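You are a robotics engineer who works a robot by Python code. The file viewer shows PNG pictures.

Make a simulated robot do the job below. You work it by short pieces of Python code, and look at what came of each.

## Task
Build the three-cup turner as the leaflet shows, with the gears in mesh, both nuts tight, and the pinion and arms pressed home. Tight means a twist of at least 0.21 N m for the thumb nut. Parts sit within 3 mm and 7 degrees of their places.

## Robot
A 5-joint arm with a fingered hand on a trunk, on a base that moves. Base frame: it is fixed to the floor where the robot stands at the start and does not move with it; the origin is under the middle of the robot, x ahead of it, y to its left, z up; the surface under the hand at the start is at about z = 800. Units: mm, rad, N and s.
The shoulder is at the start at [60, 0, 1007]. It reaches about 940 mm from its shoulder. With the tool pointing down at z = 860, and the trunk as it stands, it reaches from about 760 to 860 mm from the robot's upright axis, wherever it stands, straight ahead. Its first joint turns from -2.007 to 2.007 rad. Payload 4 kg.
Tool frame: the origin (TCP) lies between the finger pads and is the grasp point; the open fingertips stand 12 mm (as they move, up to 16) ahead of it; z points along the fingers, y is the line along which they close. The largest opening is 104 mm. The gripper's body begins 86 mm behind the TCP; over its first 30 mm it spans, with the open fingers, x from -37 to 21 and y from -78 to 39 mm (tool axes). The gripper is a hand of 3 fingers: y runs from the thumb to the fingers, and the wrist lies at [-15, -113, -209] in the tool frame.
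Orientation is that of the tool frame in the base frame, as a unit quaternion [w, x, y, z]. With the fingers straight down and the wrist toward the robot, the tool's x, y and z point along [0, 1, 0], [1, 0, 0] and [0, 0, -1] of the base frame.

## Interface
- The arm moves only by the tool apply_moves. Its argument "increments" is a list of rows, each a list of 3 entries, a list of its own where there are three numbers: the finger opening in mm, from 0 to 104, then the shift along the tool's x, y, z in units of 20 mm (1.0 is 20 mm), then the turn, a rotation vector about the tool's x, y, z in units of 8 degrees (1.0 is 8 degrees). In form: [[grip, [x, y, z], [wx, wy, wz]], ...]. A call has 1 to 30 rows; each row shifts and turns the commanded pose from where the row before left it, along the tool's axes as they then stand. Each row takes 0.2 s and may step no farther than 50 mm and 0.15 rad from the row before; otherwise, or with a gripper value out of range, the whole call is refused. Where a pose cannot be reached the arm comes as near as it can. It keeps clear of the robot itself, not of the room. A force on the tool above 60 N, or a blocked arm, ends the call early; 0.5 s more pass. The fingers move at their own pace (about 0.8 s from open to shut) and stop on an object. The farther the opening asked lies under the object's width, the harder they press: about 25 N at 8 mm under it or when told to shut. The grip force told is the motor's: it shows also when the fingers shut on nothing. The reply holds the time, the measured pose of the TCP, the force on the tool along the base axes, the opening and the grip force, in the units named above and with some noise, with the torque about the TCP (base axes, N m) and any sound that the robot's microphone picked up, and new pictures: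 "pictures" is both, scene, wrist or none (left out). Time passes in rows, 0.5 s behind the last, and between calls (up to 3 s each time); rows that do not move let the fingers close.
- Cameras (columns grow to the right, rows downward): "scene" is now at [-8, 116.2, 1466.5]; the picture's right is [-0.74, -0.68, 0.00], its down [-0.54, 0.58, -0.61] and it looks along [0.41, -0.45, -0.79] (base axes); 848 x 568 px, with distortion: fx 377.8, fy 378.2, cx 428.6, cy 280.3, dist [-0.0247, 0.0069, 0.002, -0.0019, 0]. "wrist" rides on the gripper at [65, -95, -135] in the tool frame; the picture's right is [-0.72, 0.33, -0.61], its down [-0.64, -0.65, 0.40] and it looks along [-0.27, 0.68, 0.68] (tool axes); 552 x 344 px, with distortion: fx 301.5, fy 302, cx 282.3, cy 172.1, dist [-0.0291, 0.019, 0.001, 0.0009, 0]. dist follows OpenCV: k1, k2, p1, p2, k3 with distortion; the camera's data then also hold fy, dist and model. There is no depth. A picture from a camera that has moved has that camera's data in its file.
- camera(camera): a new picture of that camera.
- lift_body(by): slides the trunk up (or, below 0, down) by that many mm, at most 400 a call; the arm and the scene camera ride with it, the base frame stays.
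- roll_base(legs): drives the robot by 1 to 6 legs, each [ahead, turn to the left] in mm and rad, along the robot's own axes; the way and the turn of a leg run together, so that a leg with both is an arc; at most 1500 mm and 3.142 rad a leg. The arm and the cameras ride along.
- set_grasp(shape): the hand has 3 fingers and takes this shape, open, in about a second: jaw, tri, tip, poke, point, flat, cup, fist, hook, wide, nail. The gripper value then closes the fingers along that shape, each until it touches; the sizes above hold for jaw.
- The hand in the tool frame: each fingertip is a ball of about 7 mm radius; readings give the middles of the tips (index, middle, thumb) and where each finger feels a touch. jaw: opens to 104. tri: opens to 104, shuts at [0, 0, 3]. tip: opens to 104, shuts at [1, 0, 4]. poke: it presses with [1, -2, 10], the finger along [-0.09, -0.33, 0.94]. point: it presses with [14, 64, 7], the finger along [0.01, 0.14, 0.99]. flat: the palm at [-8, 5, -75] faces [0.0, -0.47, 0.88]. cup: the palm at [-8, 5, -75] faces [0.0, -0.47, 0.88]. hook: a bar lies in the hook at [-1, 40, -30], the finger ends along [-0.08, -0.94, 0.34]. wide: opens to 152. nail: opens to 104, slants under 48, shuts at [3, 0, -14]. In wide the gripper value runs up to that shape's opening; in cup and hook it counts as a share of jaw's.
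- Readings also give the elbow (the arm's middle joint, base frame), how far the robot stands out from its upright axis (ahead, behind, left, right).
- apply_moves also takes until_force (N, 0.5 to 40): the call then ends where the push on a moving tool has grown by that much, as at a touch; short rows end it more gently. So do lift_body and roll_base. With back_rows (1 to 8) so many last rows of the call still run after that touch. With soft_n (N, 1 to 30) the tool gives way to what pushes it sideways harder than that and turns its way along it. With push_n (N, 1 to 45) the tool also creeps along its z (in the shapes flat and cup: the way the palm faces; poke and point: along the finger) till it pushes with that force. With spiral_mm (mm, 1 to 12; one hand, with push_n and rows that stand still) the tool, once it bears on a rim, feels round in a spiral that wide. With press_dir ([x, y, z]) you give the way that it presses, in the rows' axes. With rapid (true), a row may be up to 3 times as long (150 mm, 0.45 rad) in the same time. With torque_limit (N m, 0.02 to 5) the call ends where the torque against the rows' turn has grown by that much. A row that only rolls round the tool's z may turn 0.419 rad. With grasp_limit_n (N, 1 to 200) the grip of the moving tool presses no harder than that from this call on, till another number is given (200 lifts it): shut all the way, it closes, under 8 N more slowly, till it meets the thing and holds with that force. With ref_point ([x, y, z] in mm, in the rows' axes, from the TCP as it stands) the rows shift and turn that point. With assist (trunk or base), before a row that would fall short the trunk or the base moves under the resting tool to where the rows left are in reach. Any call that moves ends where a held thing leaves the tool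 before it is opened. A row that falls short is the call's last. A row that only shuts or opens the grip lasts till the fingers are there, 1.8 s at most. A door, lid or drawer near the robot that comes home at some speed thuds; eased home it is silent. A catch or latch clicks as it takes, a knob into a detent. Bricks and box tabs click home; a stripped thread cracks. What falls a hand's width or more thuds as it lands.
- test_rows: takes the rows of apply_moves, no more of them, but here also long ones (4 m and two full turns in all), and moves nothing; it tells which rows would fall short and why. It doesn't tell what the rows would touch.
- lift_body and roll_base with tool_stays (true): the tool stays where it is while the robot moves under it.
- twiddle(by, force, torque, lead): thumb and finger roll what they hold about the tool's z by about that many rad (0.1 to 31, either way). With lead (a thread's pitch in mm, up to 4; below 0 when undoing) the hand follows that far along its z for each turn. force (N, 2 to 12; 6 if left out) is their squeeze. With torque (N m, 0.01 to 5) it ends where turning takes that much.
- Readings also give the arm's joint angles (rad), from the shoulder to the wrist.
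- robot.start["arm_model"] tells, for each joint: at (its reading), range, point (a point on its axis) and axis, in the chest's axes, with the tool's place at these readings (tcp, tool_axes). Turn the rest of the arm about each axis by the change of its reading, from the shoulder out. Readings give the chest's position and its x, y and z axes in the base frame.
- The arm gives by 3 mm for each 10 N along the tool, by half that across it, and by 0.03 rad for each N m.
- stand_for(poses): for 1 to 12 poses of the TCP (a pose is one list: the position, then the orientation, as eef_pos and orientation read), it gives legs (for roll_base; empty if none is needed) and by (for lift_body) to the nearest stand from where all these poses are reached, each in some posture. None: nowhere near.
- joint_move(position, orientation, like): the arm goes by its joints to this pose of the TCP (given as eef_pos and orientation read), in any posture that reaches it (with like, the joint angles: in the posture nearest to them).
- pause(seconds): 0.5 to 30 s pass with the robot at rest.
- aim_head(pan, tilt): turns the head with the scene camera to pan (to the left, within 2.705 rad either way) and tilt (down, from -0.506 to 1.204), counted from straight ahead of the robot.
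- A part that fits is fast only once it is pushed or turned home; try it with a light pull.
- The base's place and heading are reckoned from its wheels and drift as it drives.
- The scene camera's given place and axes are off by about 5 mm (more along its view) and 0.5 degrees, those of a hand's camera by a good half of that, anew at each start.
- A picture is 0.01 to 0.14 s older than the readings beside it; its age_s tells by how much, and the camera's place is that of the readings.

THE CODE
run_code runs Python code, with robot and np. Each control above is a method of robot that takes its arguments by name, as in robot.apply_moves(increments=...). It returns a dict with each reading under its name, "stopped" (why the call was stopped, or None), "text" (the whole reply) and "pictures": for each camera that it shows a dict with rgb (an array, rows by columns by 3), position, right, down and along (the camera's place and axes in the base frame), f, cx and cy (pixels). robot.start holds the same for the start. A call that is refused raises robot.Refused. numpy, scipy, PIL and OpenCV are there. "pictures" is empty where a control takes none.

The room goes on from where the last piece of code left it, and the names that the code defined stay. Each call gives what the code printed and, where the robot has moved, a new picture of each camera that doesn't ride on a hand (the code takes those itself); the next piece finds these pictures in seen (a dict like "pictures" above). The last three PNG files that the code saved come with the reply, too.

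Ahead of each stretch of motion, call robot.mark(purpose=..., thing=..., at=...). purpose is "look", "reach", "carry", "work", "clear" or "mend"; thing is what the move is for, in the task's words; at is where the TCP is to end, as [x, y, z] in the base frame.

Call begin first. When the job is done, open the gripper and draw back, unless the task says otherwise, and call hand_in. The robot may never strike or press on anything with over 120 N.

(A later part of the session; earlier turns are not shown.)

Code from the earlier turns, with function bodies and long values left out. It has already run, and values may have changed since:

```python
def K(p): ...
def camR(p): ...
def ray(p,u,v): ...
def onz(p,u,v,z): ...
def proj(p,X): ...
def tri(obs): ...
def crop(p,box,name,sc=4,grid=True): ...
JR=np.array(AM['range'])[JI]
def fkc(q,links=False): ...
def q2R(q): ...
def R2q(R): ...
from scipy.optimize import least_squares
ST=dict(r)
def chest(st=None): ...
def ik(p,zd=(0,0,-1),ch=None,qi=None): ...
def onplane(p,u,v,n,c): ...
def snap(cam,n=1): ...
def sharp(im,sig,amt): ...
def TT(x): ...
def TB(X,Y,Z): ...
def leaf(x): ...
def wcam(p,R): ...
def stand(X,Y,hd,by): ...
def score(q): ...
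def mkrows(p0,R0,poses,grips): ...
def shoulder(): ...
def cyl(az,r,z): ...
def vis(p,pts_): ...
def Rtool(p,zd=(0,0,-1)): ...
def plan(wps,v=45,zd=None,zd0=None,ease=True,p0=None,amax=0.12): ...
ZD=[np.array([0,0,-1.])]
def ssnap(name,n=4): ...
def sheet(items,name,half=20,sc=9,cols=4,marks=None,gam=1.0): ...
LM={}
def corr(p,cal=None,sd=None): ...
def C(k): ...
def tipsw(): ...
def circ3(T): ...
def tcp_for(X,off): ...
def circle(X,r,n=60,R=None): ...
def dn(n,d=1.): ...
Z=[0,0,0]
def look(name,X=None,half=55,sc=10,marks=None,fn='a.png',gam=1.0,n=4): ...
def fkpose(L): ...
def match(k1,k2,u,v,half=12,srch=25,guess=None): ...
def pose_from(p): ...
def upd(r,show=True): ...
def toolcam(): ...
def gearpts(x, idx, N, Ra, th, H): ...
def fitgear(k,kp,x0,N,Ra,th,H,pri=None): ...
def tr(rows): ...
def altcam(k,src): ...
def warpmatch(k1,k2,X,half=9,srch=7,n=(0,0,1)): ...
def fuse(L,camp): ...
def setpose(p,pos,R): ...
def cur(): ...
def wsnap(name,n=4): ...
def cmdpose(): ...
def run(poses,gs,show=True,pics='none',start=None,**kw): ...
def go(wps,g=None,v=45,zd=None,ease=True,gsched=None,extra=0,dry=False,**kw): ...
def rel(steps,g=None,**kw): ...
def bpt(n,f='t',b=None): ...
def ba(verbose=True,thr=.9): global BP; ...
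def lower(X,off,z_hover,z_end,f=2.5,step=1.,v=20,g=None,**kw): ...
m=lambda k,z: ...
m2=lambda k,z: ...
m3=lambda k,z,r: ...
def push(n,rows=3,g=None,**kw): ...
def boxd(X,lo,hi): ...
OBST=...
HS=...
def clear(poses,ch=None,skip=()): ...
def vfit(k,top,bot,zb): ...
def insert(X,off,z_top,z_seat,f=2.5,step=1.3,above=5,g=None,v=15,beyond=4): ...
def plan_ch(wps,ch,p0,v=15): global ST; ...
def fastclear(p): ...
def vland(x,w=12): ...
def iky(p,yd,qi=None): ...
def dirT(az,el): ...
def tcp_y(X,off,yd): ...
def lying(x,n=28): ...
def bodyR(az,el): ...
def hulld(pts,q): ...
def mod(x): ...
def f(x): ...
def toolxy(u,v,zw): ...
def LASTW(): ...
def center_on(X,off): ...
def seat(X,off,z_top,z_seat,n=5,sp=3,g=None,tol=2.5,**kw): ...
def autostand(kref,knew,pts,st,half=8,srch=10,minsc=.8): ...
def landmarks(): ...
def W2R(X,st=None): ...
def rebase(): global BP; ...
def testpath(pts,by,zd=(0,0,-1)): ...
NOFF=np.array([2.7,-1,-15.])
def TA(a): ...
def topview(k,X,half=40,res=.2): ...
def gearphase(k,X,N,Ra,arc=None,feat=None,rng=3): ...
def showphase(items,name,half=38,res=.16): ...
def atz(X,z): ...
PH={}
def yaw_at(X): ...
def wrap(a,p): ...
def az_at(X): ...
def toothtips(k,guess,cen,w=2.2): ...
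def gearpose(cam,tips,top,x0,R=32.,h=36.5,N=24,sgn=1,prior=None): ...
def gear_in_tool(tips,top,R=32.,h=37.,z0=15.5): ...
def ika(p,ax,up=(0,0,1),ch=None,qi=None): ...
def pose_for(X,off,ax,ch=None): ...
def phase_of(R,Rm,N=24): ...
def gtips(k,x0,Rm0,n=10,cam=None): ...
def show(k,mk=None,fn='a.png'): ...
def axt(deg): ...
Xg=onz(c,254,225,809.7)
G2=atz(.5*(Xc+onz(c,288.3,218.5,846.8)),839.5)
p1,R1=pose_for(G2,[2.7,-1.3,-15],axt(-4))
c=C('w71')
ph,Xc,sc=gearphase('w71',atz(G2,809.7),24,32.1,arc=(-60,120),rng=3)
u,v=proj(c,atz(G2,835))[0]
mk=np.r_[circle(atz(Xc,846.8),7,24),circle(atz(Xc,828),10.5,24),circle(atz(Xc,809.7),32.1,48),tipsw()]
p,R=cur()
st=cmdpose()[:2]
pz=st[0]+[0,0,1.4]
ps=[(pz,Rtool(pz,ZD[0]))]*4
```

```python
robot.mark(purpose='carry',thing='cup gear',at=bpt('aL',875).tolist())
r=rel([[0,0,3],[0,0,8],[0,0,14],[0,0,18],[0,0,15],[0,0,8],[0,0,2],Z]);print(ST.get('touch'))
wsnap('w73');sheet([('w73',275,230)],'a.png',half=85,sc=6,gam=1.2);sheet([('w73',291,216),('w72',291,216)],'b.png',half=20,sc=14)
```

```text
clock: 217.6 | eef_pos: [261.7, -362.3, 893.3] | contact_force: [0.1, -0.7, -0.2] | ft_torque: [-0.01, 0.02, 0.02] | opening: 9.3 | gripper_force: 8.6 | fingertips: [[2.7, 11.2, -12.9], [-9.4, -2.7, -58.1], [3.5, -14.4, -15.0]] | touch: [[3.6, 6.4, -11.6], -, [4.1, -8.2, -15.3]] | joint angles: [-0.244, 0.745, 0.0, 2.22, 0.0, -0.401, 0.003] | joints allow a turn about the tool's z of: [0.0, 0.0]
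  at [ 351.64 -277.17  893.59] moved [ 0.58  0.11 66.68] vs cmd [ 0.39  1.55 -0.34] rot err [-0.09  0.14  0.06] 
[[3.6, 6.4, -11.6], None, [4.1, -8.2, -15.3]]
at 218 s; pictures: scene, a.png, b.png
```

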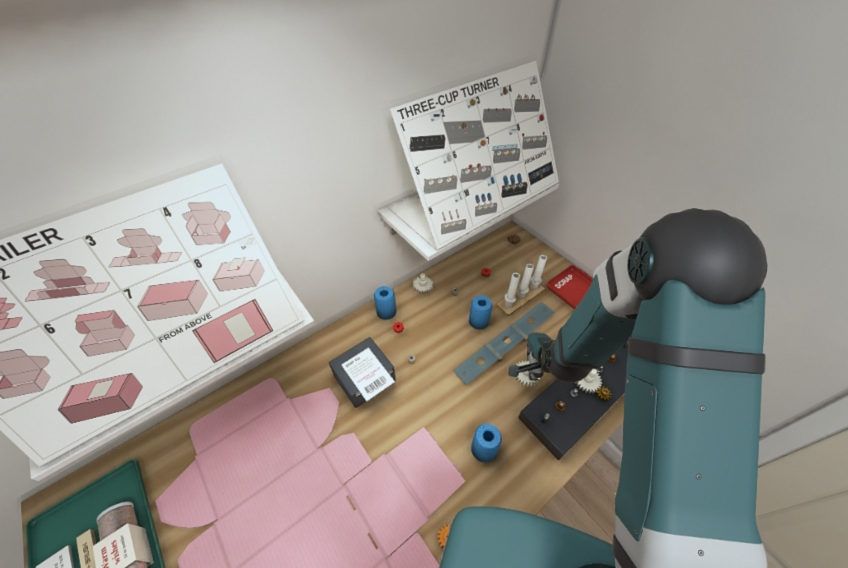

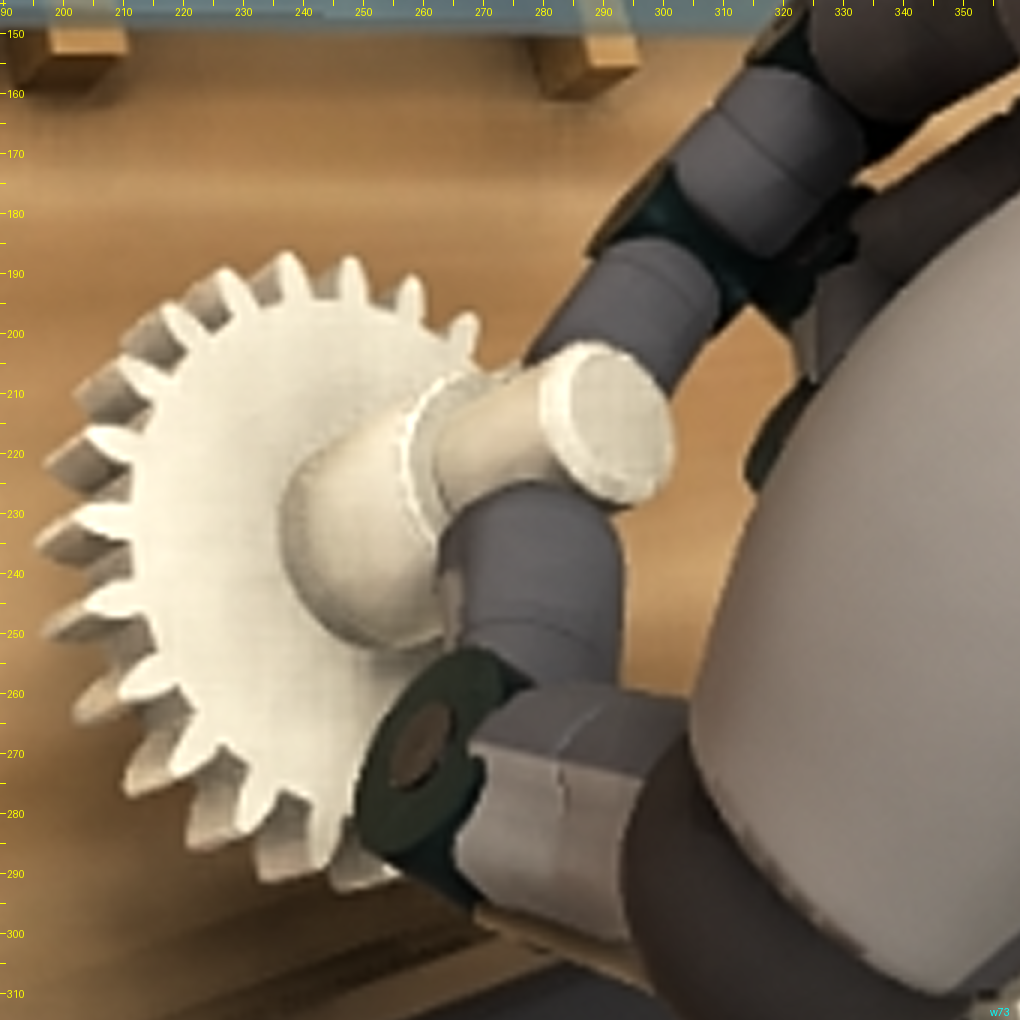

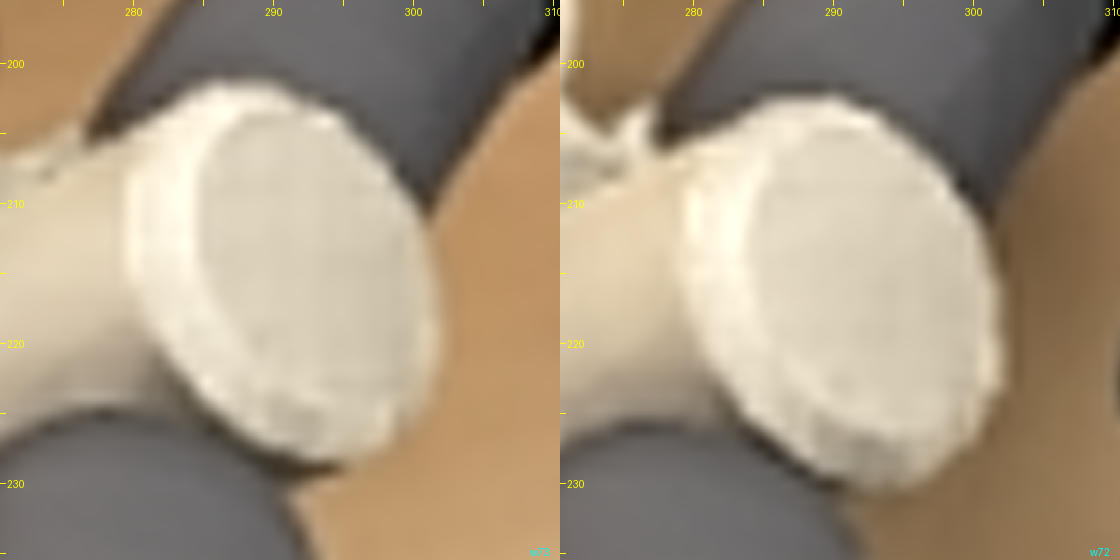

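```python
t73=np.array([(268.3,196.7),(258,190.3),(247.5,187.3),(237,186.5),(226.3,189),(217,195),(209.3,204),(204,216),(202,230.5),(203.7,245.8),(209,260.5),(217.7,273)])
xx,Rm,e=gear_in_tool(t73,(290.6,215),32.1,38);print(xx[:3],np.degrees(Rm[:2,2]),e)
AX=Rm[:,2];OFF=xx[:3]-10*AX
for n in ('aL','aR'):
    p,R=pose_for(bpt(n,866),OFF,AX);print(n,TT(p),phase_of(R,Rm),ik(p,R[:,2])[0],'tool-down',phase_of(Rtool(p),Rm))
```

```text
[ 3.93 -0.34 17.6 ] [0.09 0.97] 0.22330615048656813
aL [ 250.31 -285.62  893.6 ] 5.03458279165865 [-0.05  0.73  2.45 -0.7   0.  ] tool-down 5.16590429390768
aR [ 244.44 -485.41  893.6 ] -6.505675564081429 [ 0.16  0.88  1.88 -0.28  0.  ] tool-down -6.378403426958229
at 218 s; pictures: none, as the robot has not moved
```

```python
AXu=AX+[.044,0,0];p,R=pose_for(bpt('aL',865),OFF,AXu);print(phase_of(R,Rm),TT(p))
r=go([p+TB(20,1,3),p],v=25,zd=R[:,2],extra=1);print(ST.get('touch'))
wsnap('w74');c=C('w74')
sheet([('w74',275,230,np.r_[t73,[[290.6,215]]])],'b.png',half=85,sc=5,gam=1.2)
show('w74',[bpt(n) for n in ('aL','iL','sL')]+[bpt('aM',895),bpt('m',864.8)])
p,R=cur();print(TT(p+R@OFF),TT(bpt('aL')),phase_of(R,Rm))
```

```text
1.2762218168691462 [ 249.11 -285.99  892.4 ]
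clock: 219.7 | eef_pos: [161.8, -342.7, 894.4] | contact_force: [-0.1, -0.2, -0.3] | ft_torque: [0.0, 0.03, 0.0] | opening: 9.2 | gripper_force: 8.0 | fingertips: [[2.7, 11.2, -12.9], [-9.4, -2.7, -58.1], [3.5, -14.4, -15.0]] | touch: [[4.3, 5.5, -12.3], -, [4.3, -8.4, -15.0]] | joint angles: [-0.035, 0.733, 0.0, 2.457, 0.0, -0.712, 0.073] | joints allow a turn about the tool's z of: [0.0, 0.0]
  at [ 248.04 -285.14  893.59] moved [-103.61   -7.97   -0.  ] vs cmd [-1.08  0.85  1.19] rot err [ 0.02 -0.05  0.05] 
[[4.3, 5.5, -12.3], None, [4.3, -8.4, -15.0]]
[ 252.51 -282.58  866.19] [ 253.61 -283.43  858.48] 1.22334761525601
at 220 s; pictures: scene, b.png, a.png
```

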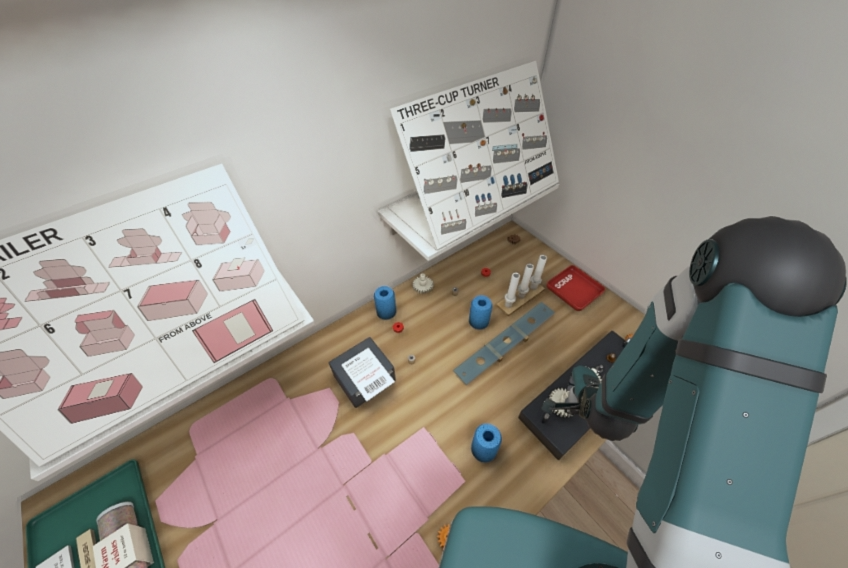

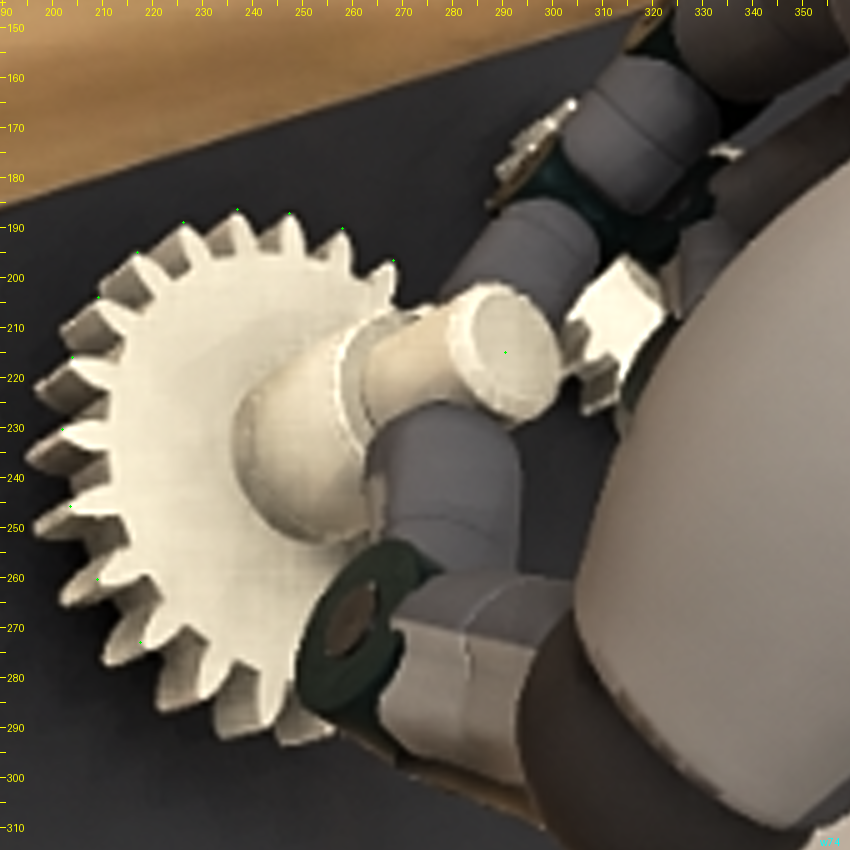

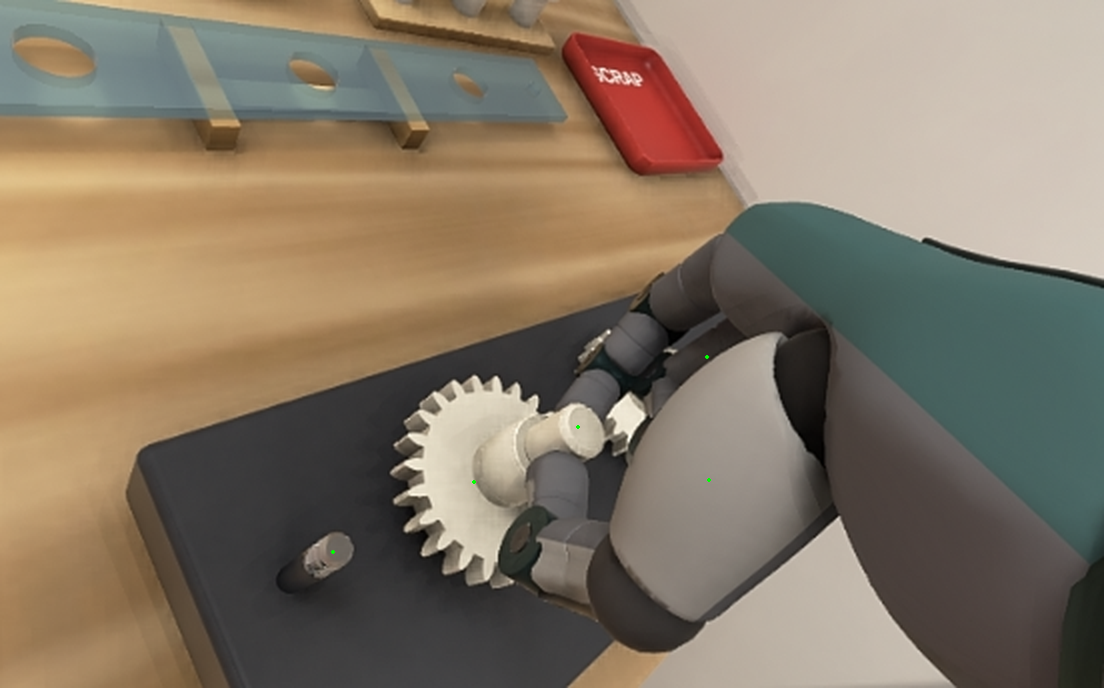

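```python
sheet([('w74',165,278,proj(c,[bpt('sL'),bpt('sL','b')]))],'b.png',half=30,sc=10)
d_=onz(c,169.3,273.5,883)-bpt('sL');print(TT(d_))
cor=(bpt('aL')-(p+R@OFF))*.6+d_*.5;cor[2]=0;print(TT(cor))
robot.mark(purpose='work',thing='cup gear',at=(p-[0,0,18]).tolist())
r=rel([cor+[0,0,-1.5],[0,0,-1.5]]+dn(12,1.4),until_force=2.5);p,R=cur();print('bottom',TT(p+R@OFF),ST.get('touch'))
wsnap('w75');sheet([('w75',275,230,np.r_[t73,[[290.6,215]]])],'a.png',half=85,sc=5,gam=1.2)
```

```text
[ 0.17 -1.61 -0.01]
[ 0.74 -1.31  0.  ]
clock: 223.2 | eef_pos: [162.1, -343.6, 876.0] | contact_force: [0.8, 0.5, -0.2] | ft_torque: [0.01, -0.01, 0.03] | opening: 9.4 | gripper_force: 7.8 | fingertips: [[3.7, 11.6, -13.9], [-9.4, -2.7, -58.1], [3.5, -14.4, -15.0]] | touch: [[4.5, 5.7, -11.1], -, [5.0, -9.0, -14.9]] | joint angles: [-0.035, 0.803, 0.0, 2.423, 0.0, -0.747, 0.073] | joints allow a turn about the tool's z of: [0.0, 0.0] | stopped in row 14: the force on the tool changed by as much as was asked; the commanded pose now lies on the row's line, as far along as the tool got
  at [ 249.34 -287.07  874.93] moved [  1.3   -1.94 -18.66] vs cmd [-0.73  0.29  2.1 ] rot err [ 0.04 -0.03  0.09] STOP
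bottom [ 253.81 -284.51  847.53] [[4.5, 5.7, -11.1], None, [5.0, -9.0, -14.9]]
at 223 s; pictures: scene, b.png, a.png
```

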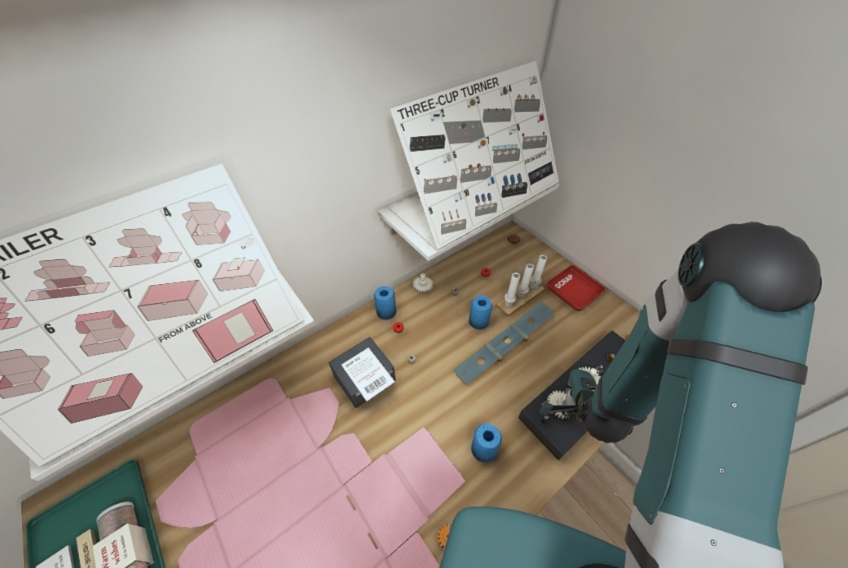

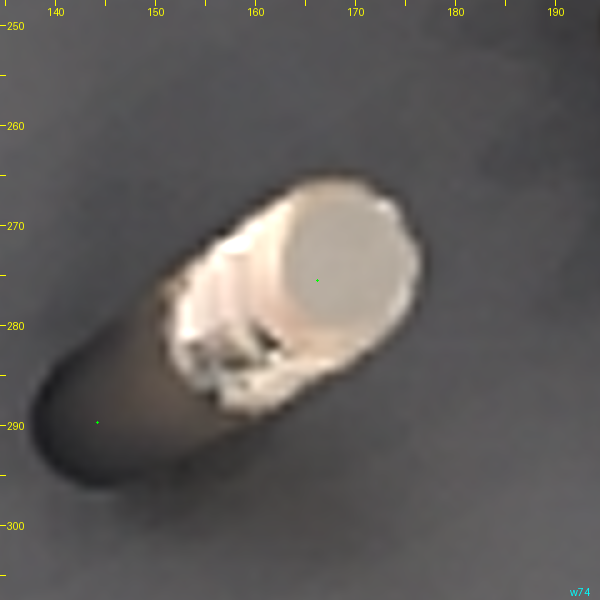

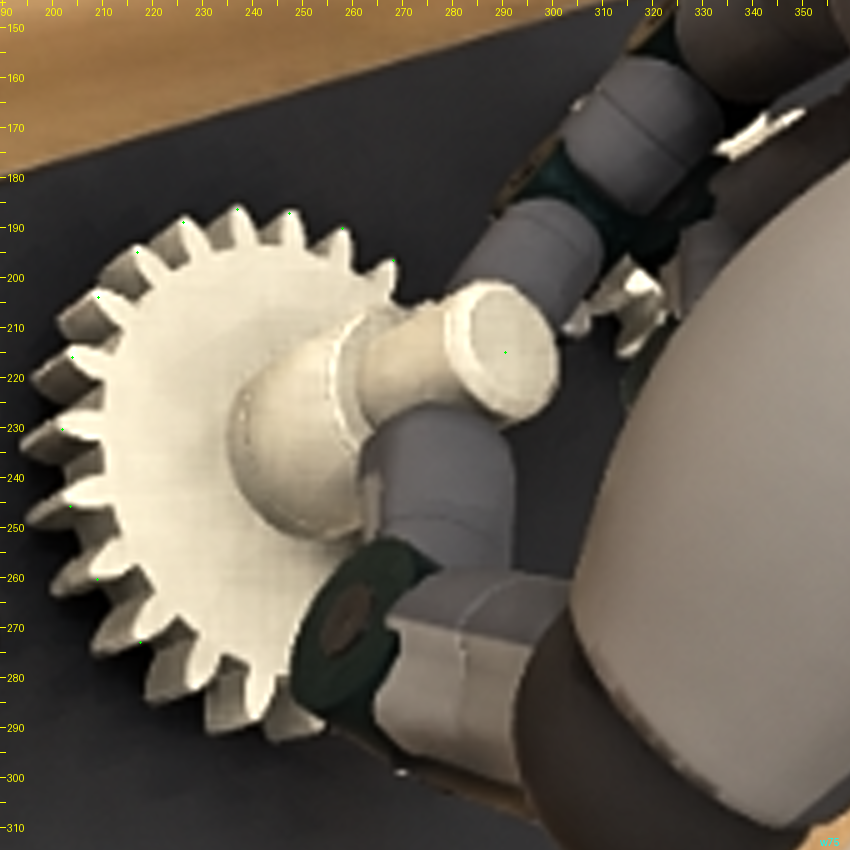

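```python
p,R=cur();robot.mark(purpose='clear',thing='cup gear',at=(p+[0,0,36]).tolist())
r=rel([Z,[0,0,6],[0,0,15],[0,0,14]],g=25)
wsnap('w76');c=C('w76');ph,Xc,sc=gearphase('w76',bpt('aL',858),24,32.1,arc=(-30,150));print(ph,TT(Xc),sc,TT(bpt('aL')));PH['gL']=ph
u,v=proj(c,bpt('aL',860))[0];sheet([('w76',u,v+10,proj(c,np.r_[circle(atz(Xc,858),32.1,48),circle(atz(Xc,895),7,16)]))],'a.png',half=70,sc=6,gam=1.3)
OBST['gL']=([243,-295,800],[265,-272,897])
# hand model for the nail shape at a small opening
HN=[([2,18,-14],8),([2,-19,-14],8),([3,30,-24],9),([0,-43,-24],14),([3,42,-48],12),([-9,40,-62],14),([0,-45,-55],18),([-5,30,-85],20),([-8,15,-100],28),([-8,-20,-100],30),([-8,-50,-110],30),([-12,-50,-140],36),([-15,-80,-170],36),([-15,-113,-209],38),([65,-95,-135],22),([30,-85,-150],14)]
HS0=HS;HS=HN
def ikyt(p,yel,roll,ch=None):
    """pose with the given roll joint and the tool's y axis at elevation yel (deg)"""
    c,Rc=ch or chest();pc=Rc.T@(np.array(p,float)-c);qi=np.array([-np.arctan2(pc[1],pc[0]-60),1.2,1.,0.,roll])
    def f(q):
        a,R=fkc(np.r_[q,roll]);return np.r_[a-pc,300*(R[2,1]-np.sin(np.radians(yel)))]
    o=least_squares(f,qi[:4],bounds=(JR[:4,0],JR[:4,1]));q=np.r_[o.x,roll];return q,Rc@fkc(q)[1],np.linalg.norm(o.fun)
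G1=LM['g1top'];c0,Rc0=chest()
for by in (221,170):
  ch=(np.array([c0[0],c0[1],1007+by]),Rc0)
  for yel in (0,5):
    for roll in (-1.2,-1.,-.8,-.6,.6,.8,1.,1.2):
        p=atz(G1,825)
        for i in range(3): q,R,e=ikyt(p,yel,roll,ch);p=atz(G1,840)-R@NOFF
        y=TT(R[:,1]);print(by,yel,roll,'e',round(e,1),'elb',round(q[2],2),'yaz',round(np.degrees(np.arctan2(y[1],y[0]))),'up',(R.T@[0,0,1]).round(2),{k:v[:2] for k,v in clear([(p,R),(p+[0,0,15],R)],ch).items()})
```

```text
clock: 224.4 | eef_pos: [161.0, -344.0, 909.3] | contact_force: [-0.2, 0.2, 0.3] | ft_torque: [-0.02, -0.02, 0.0] | opening: 24.8 | gripper_force: 0.1 | fingertips: [[2.4, 20.0, -14.0], [-8.9, -3.6, -47.5], [2.6, -19.9, -14.7]] | joint angles: [-0.035, 0.675, 0.0, 2.471, 0.0, -0.668, 0.073] | joints allow a turn about the tool's z of: [0.0, 0.0]
  at [ 249.34 -286.82  909.08] moved [ 0.01  0.26 34.15] vs cmd [-0.54  0.96 -0.96] rot err [-0.01 -0.03  0.07] 
1.43818329053751 [ 253.63 -284.17  858.  ] 115.4056366890763 [ 253.61 -283.43  858.48]
221 0 -1.2 e 0.0 elb 0.62 yaz 26 up [-0.84  0.   -0.54] {'wallB': (11, 4), 'foam2': (25, 8)}
221 0 -1.0 e 0.0 elb 0.39 yaz 19 up [-0.68 -0.   -0.73] {'wallB': (5, 4), 'shelfR': (29, 16)}
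221 0 -0.8 e 10.1 elb 0.21 yaz 12 up [-0.54  0.02 -0.84] {'shelfR': (15, 16), 'wallB': (-1, 5), 'brR': (30, 11)}
221 0 -0.6 e 20.4 elb 0.21 yaz 3 up [-0.4   0.03 -0.92] {'shelfR': (7, 16), 'brR': (22, 11), 'wallB': (-4, 4)}
221 0 0.6 e 11.1 elb 0.21 yaz -53 up [ 0.39  0.02 -0.92] {'shelfR': (21, 13), 'brR': (23, 14), 'wallB': (22, 4)}
221 0 0.8 e 0.2 elb 0.21 yaz -61 up [ 0.53  0.   -0.85] {'brR': (27, 14), 'wallB': (30, 2), 'shelfR': (35, 16)}
221 0 1.0 e 0.0 elb 0.57 yaz -68 up [ 0.68  0.   -0.73] {'wallB': (34, 0)}
221 0 1.2 e 0.0 elb 0.64 yaz -74 up [ 0.84  0.   -0.54] {'wallB': (36, 0), 'foam1': (20, 12)}
221 5 -1.2 e 0.0 elb 0.65 yaz 26 up [-0.89  0.09 -0.46] {'wallB': (13, 4), 'foam2': (22, 8)}
221 5 -1.0 e 0.0 elb 0.58 yaz 20 up [-0.74  0.09 -0.67] {'wallB': (7, 4), 'foam2': (38, 8)}
221 5 -0.8 e 0.0 elb 0.29 yaz 12 up [-0.58  0.09 -0.81] {'wallB': (2, 4), 'shelfR': (26, 16)}
221 5 -0.6 e 9.1 elb 0.21 yaz 3 up [-0.43  0.1  -0.9 ] {'shelfR': (16, 16), 'wallB': (-1, 4), 'brR': (31, 11)}
221 5 0.6 e 1.3 elb 0.21 yaz -53 up [ 0.42  0.09 -0.9 ] {'wallB': (24, 4), 'shelfR': (33, 16), 'brR': (36, 14)}
221 5 0.8 e 0.0 elb 0.52 yaz -61 up [ 0.58  0.09 -0.81] {'wallB': (30, 2)}
221 5 1.0 e 0.0 elb 0.63 yaz -69 up [ 0.74  0.09 -0.67] {'wallB': (34, 0), 'foam1': (28, 12)}
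221 5 1.2 e 0.0 elb 0.59 yaz -74 up [ 0.89  0.09 -0.46] {'wallB': (36, 0), 'foam1': (16, 12)}
170 0 -1.2 e 0.0 elb 0.83 yaz 26 up [-0.84 -0.   -0.54] {'wallB': (11, 4), 'foam2': (25, 8)}
170 0 -1.0 e 0.0 elb 0.67 yaz 19 up [-0.68 -0.   -0.73] {'wallB': (5, 4), 'shelfR': (28, 16)}
170 0 -0.8 e 0.0 elb 0.38 yaz 12 up [-0.53  0.   -0.85] {'shelfR': (7, 16), 'brR': (27, 11), 'wallB': (-2, 5)}
170 0 -0.6 e 9.0 elb 0.21 yaz 3 up [-0.39  0.02 -0.92] {'shelfR': (2, 16), 'brR': (20, 11), 'wallB': (-4, 5)}
170 0 0.6 e 0.0 elb 0.35 yaz -53 up [ 0.38  0.   -0.92] {'shelfR': (15, 16), 'brR': (21, 14), 'wallB': (21, 4)}
170 0 0.8 e 0.0 elb 0.63 yaz -61 up [ 0.53  0.   -0.85] {'brR': (27, 14), 'wallB': (30, 2), 'shelfR': (34, 16)}
170 0 1.0 e 0.0 elb 0.79 yaz -68 up [ 0.68  0.   -0.73] {'wallB': (34, 0)}
170 0 1.2 e 0.0 elb 0.86 yaz -74 up [ 0.84 -0.   -0.54] {'wallB': (36, 0), 'foam1': (20, 12)}
170 5 -1.2 e 0.0 elb 0.87 yaz 26 up [-0.89  0.09 -0.46] {'wallB': (13, 4), 'foam2': (22, 8)}
170 5 -1.0 e 0.0 elb 0.79 yaz 20 up [-0.74  0.09 -0.67] {'wallB': (7, 4), 'foam2': (38, 8)}
170 5 -0.8 e 0.0 elb 0.64 yaz 12 up [-0.58  0.09 -0.81] {'shelfR': (24, 16), 'wallB': (2, 4)}
170 5 -0.6 e 0.0 elb 0.42 yaz 3 up [-0.42  0.09 -0.9 ] {'shelfR': (9, 16), 'brR': (29, 11), 'wallB': (-2, 4)}
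170 5 0.6 e 0.0 elb 0.61 yaz -53 up [ 0.42  0.09 -0.9 ] {'wallB': (24, 4), 'shelfR': (31, 16), 'brR': (35, 14)}
170 5 0.8 e 0.0 elb 0.75 yaz -61 up [ 0.58  0.09 -0.81] {'wallB': (30, 2)}
170 5 1.0 e 0.0 elb 0.85 yaz -69 up [ 0.74  0.09 -0.67] {'wallB': (34, 0), 'foam1': (28, 12)}
170 5 1.2 e 0.0 elb 0.85 yaz -74 up [ 0.89  0.09 -0.46] {'wallB': (36, 0), 'foam1': (16, 12)}
at 224 s; pictures: scene, a.png
```

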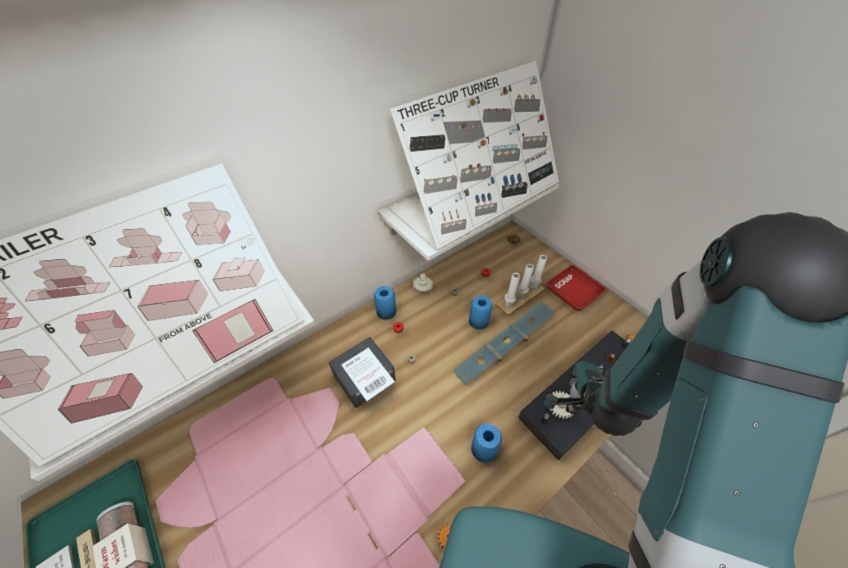

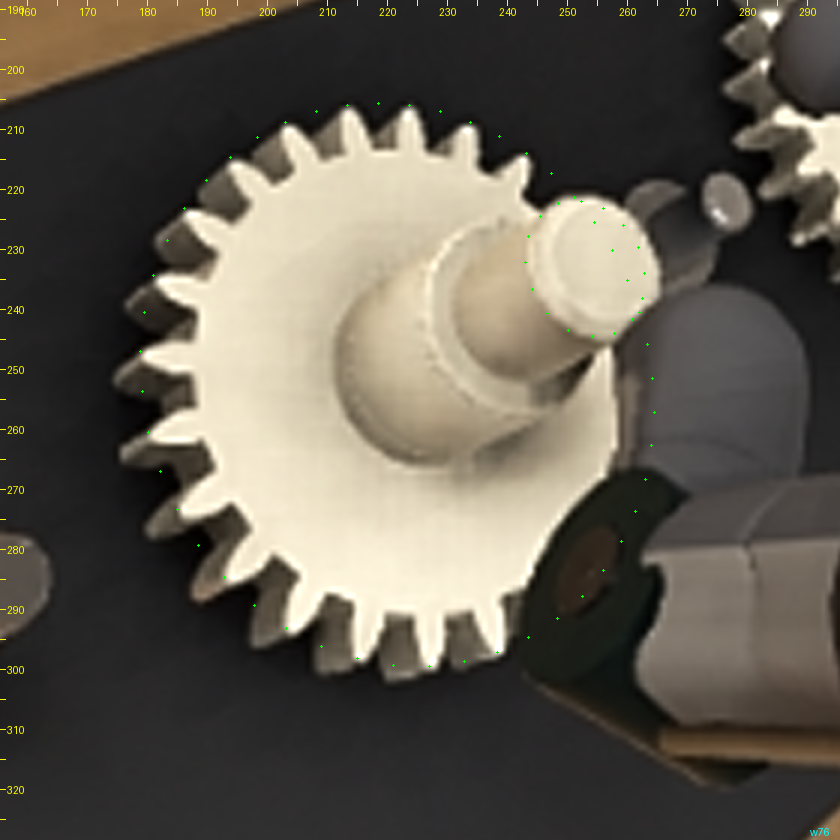

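```python
def pose_roll(X,off,yel,roll,ch=None):
    p=np.array(X,float)
    for i in range(4): q,R,e=ikyt(p,yel,roll,ch);p=np.array(X)-R@np.array(off,float)
    return p,R,q,e
pg,Rg,q,e=pose_roll(atz(G1,840),NOFF,3.5,.88);print(TT(pg),q,e,Rg.T@[0,0,1]);UP1=Rg.T@[0,0,1]
pa=pg+[0,0,26];st=cmdpose()[:2]
wps=[TB(330,-275,922),TB(560,-240,918),TB(700,-268,880),pa];poses=plan(wps,v=45,zd=Rg[:,2],p0=st[0]);print(len(poses),clear(poses))
print([TT(a).round().tolist() for a,b in poses]);rows=mkrows(*st,poses,25);print(max(np.linalg.norm(r_[2])*np.radians(8) for r_ in rows));print(robot.test_rows(increments=rows+mkrows(*poses[-1],[(pg,Rg)],25))['text'][:300])
print('place',[ (TT(a),phase_of(b,np.eye(3)),clear([(a,b)],skip=('base',))) for a,b in [pose_for(bpt('aR',888),NOFF,UP1)]])
```

```text
[ 777.71 -291.29  826.7 ] [-0.58  1.67  0.55 -0.02  0.88] 2.1095324289788553e-13 [ 0.63  0.06 -0.78]
15 {'gL': (23, 1, [270.0, -285.0, 914.0]), 'brR': (39, 14, [778.0, -291.0, 853.0]), 'wallB': (32, 2, [778.0, -291.0, 853.0])}
[[270.0, -285.0, 914.0], [310.0, -278.0, 921.0], [351.0, -272.0, 922.0], [392.0, -265.0, 922.0], [432.0, -257.0, 921.0], [472.0, -248.0, 921.0], [513.0, -242.0, 920.0], [554.0, -240.0, 918.0], [595.0, -245.0, 913.0], [634.0, -252.0, 902.0], [672.0, -261.0, 889.0], [710.0, -271.0, 877.0], [748.0, -282.0, 864.0], [769.0, -288.0, 856.0], [778.0, -291.0, 853.0]]
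0.05752861476008219
every row is in reach
fingertips at the last pose, as now bent (base frame): [[665.0, -513.0, 840.0], [631.0, -493.0, 858.0], [658.0, -473.0, 839.0]]
place [(array([ 254.5 , -487.89,  874.7 ]), np.float64(-0.03563908378112046), {'sR': (20, 2, [254.0, -488.0, 875.0]), 'gM': (23, 6, [254.0, -488.0, 875.0])})]
at 224 s; pictures: scene
```

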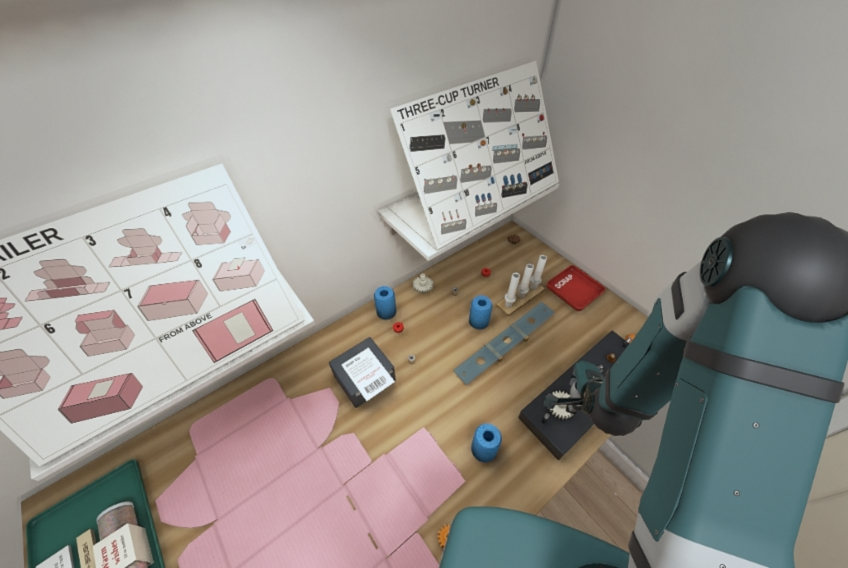

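```python
robot.mark(purpose='reach',thing='cup gear',at=pg.tolist())
r=go(wps,v=45,zd=Rg[:,2],g=25,extra=1)
wsnap('w77');c=C('w77');ph,Xc,sc=gearphase('w77',atz(G1,809.7),24,32.1,arc=(-30,120),rng=4);print(ph,TT(Xc),sc,TT(G1))
u,v=proj(c,atz(G1,835))[0]
mk=np.r_[circle(atz(Xc,846.8),7,24),circle(atz(Xc,828),10.5,24),circle(atz(Xc,809.7),32.1,48),tipsw()]
sheet([('w77',u,v,proj(c,mk))],'a.png',half=85,sc=6,gam=1.2);show('w77',fn='b.png')
```

```text
clock: 228.0 | eef_pos: [669.9, -490.7, 851.4] | contact_force: [-0.1, -0.6, 0.4] | ft_torque: [-0.04, -0.04, 0.02] | opening: 24.9 | gripper_force: 0.1 | fingertips: [[2.4, 20.0, -14.0], [-10.1, -4.0, -46.9], [2.6, -19.9, -14.7]] | joint angles: [-0.586, 1.571, 0.0, 0.677, 0.0, -0.054, 0.885] | joints allow a turn about the tool's z of: [0.0, 0.0]
  at [ 778.5  -290.03  851.28] moved [529.15  -3.21 -57.81] vs cmd [ 0.79  1.26 -1.43] rot err [0.06 0.18 0.15] 
-4.342998387887527 [ 768.62 -291.69  809.7 ] 63.38081809258101 [ 770.35 -292.84  846.13]
at 228 s; pictures: scene, a.png, b.png
```

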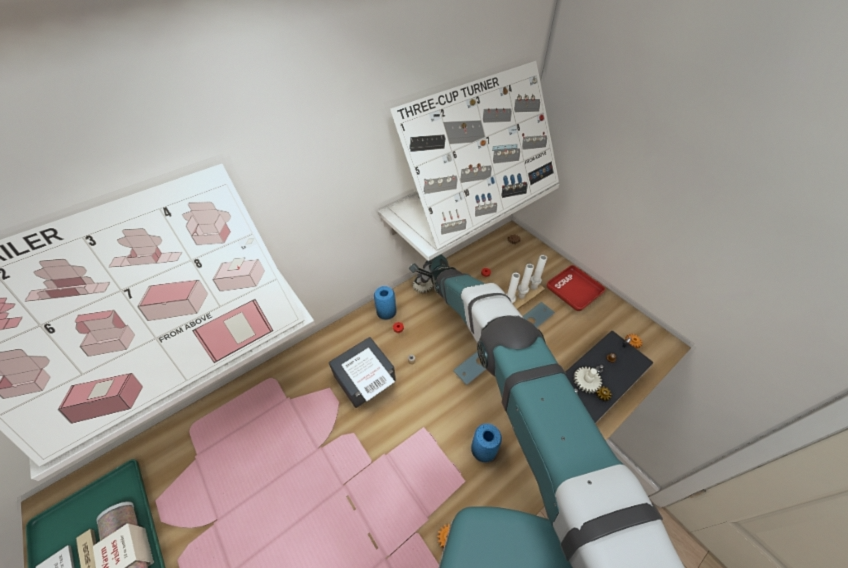

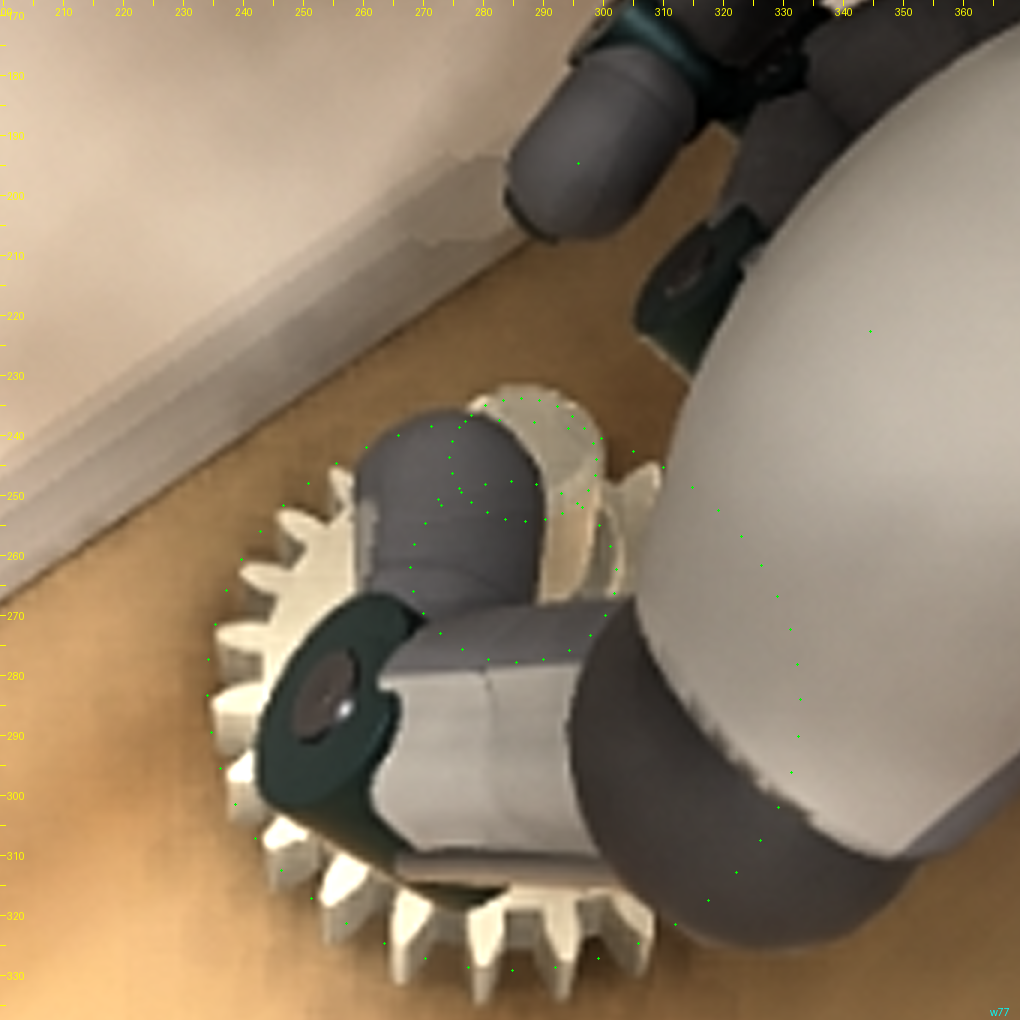

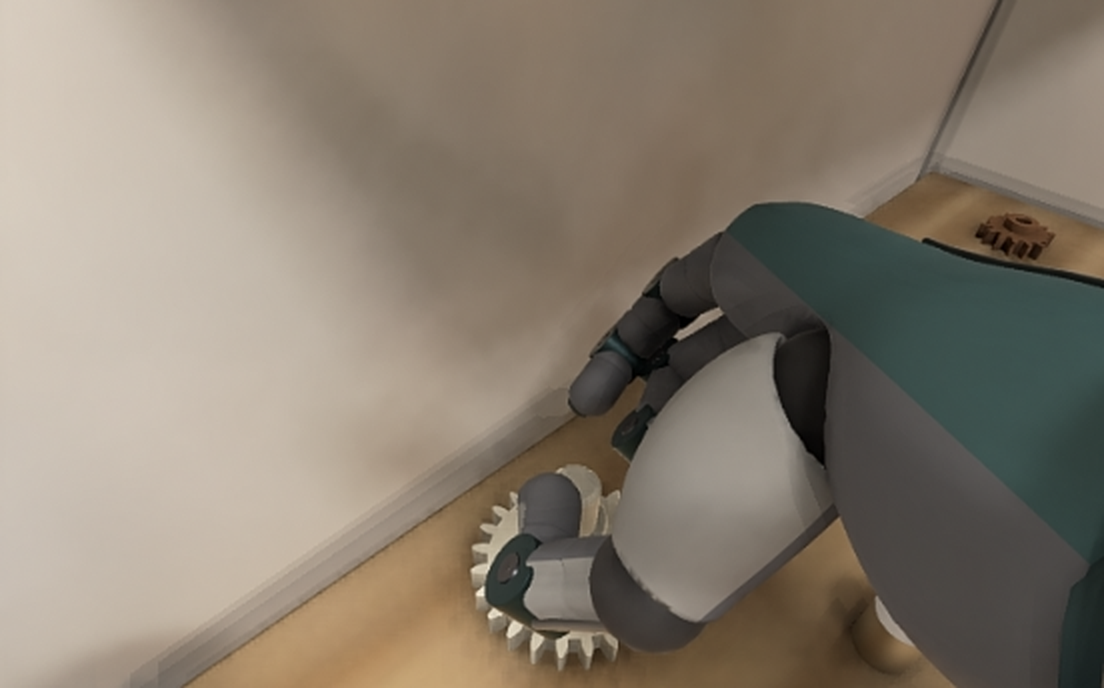

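```python
def gearflat(cam,tips,idx,X0,R=32.1,N=24,zsig=1.,up=np.array([0,0,1.])):
    """upright gear: centre of the top face and phase (table deg) from numbered tooth tips"""
    best=None;idx=np.array(idx)
    for a0 in np.arange(0,6.28,.5):
        def f(x): return np.r_[((proj(cam,x[:3]+R*TA(x[3]+idx*2*np.pi/N))-tips)/.4).ravel(),(x[2]-X0[2])/zsig]
        o=least_squares(f,np.r_[X0,a0],loss='soft_l1')
        if best is None or o.cost<best.cost: best=o
    return best.x[:3],wrap(np.degrees(best.x[3]),360/N),(best.fun[:-1]*.4).reshape(-1,2),best.x[3]
t77=np.array([(309,244.8),(254.7,245.5),(245.5,252.8),(239.5,262),(235.5,273.2),(235,285.5),(237.5,297.5),(243.5,308.5),(253.5,317.5),(266.3,323.2),(280,325.5),(293.5,324.8),(306.3,320.5)])
Xc,ph,res,a0=gearflat(c,t77,[-5]+list(range(12)),atz(G1,809.7));print(TT(Xc),ph,res.round(1).T)
mk=np.r_[circle(Xc+[0,0,37],7,24),Xc+32.1*TA(a0+np.arange(24)*np.pi/12)]
sheet([('w77',280,280,proj(c,mk))],'a.png',half=60,sc=8,gam=1.2)
p,R=cur();print('pinch now',TT(p+R@NOFF))
```

```text
[ 770.88 -293.64  805.73] -3.884483785429893 [[-1.7 -0.7  0.1 -0.2  0.  -0.1  0.2  0.6  0.2 -0.4 -0.2  0.4  0.6]
 [-0.5  0.3  0.2  0.2 -0.3 -1.  -1.1 -1.  -0.7  0.2  1.   1.1  0.9]]
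pinch now [ 771.12 -291.61  864.55]
at 228 s; pictures: a.png
```

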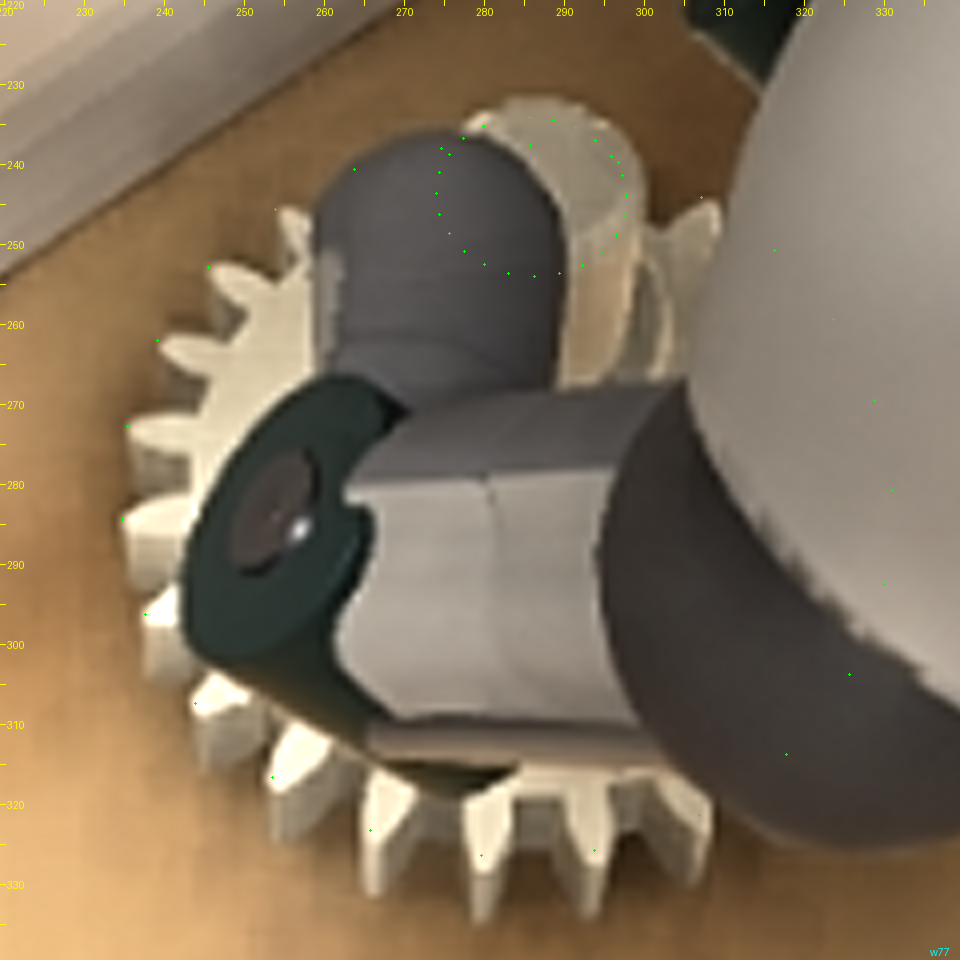

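```python
Xs=onz(c,288,241.8,846.8);print(TT(Xs))
G1=atz(.6*Xs+.4*TB(769.5,-292.5,0),840.3);print(TT(G1))
NOFF2=np.array([3.0,-1.2,-14.6])
pg,Rg=pose_for(G1,NOFF2,UP1);r=go([pg],v=8,zd=Rg[:,2],g=25,extra=1);print(ST.get('touch'))
wsnap('w78');c=C('w78');u,v=proj(c,atz(G1,835))[0]
mk=np.r_[circle(atz(G1,846.8),7,24),circle(atz(G1,828),10.5,24),atz(G1,809.7)+32.1*TA(np.radians(-4.3)+np.arange(24)*np.pi/12),tipsw()]
sheet([('w78',u,v+20,proj(c,mk))],'a.png',half=70,sc=7,gam=1.2);p,R=cur();print(TT(p+R@NOFF2),[TT(t) for t in tipsw()])
```

```text
[ 769.2  -293.25  846.8 ]
[ 769.32 -292.95  840.3 ]
clock: 229.4 | eef_pos: [668.5, -492.8, 827.5] | contact_force: [0.9, -0.2, 0.0] | ft_torque: [0.04, -0.02, 0.0] | opening: 24.9 | gripper_force: 0.1 | fingertips: [[2.4, 20.0, -14.0], [-10.1, -4.0, -46.9], [2.6, -19.9, -14.7]] | touch: [-, -, [-2.0, -13.1, -6.1]] | joint angles: [-0.583, 1.66, 0.0, 0.569, 0.0, -0.035, 0.881] | joints allow a turn about the tool's z of: [0.0, 0.0]
  at [ 777.15 -292.17  827.65] moved [ -1.34  -2.14 -23.63] vs cmd [ 0.83 -0.37  0.51] rot err [-0.04  0.11  0.01] 
[None, None, [-2.0, -13.1, -6.1]]
[ 770.12 -293.33  840.8 ] [array([ 779.26, -312.47,  841.26]), array([ 741.  , -303.11,  857.5 ]), array([ 761.68, -276.69,  839.47])]
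at 229 s; pictures: scene, a.png
```

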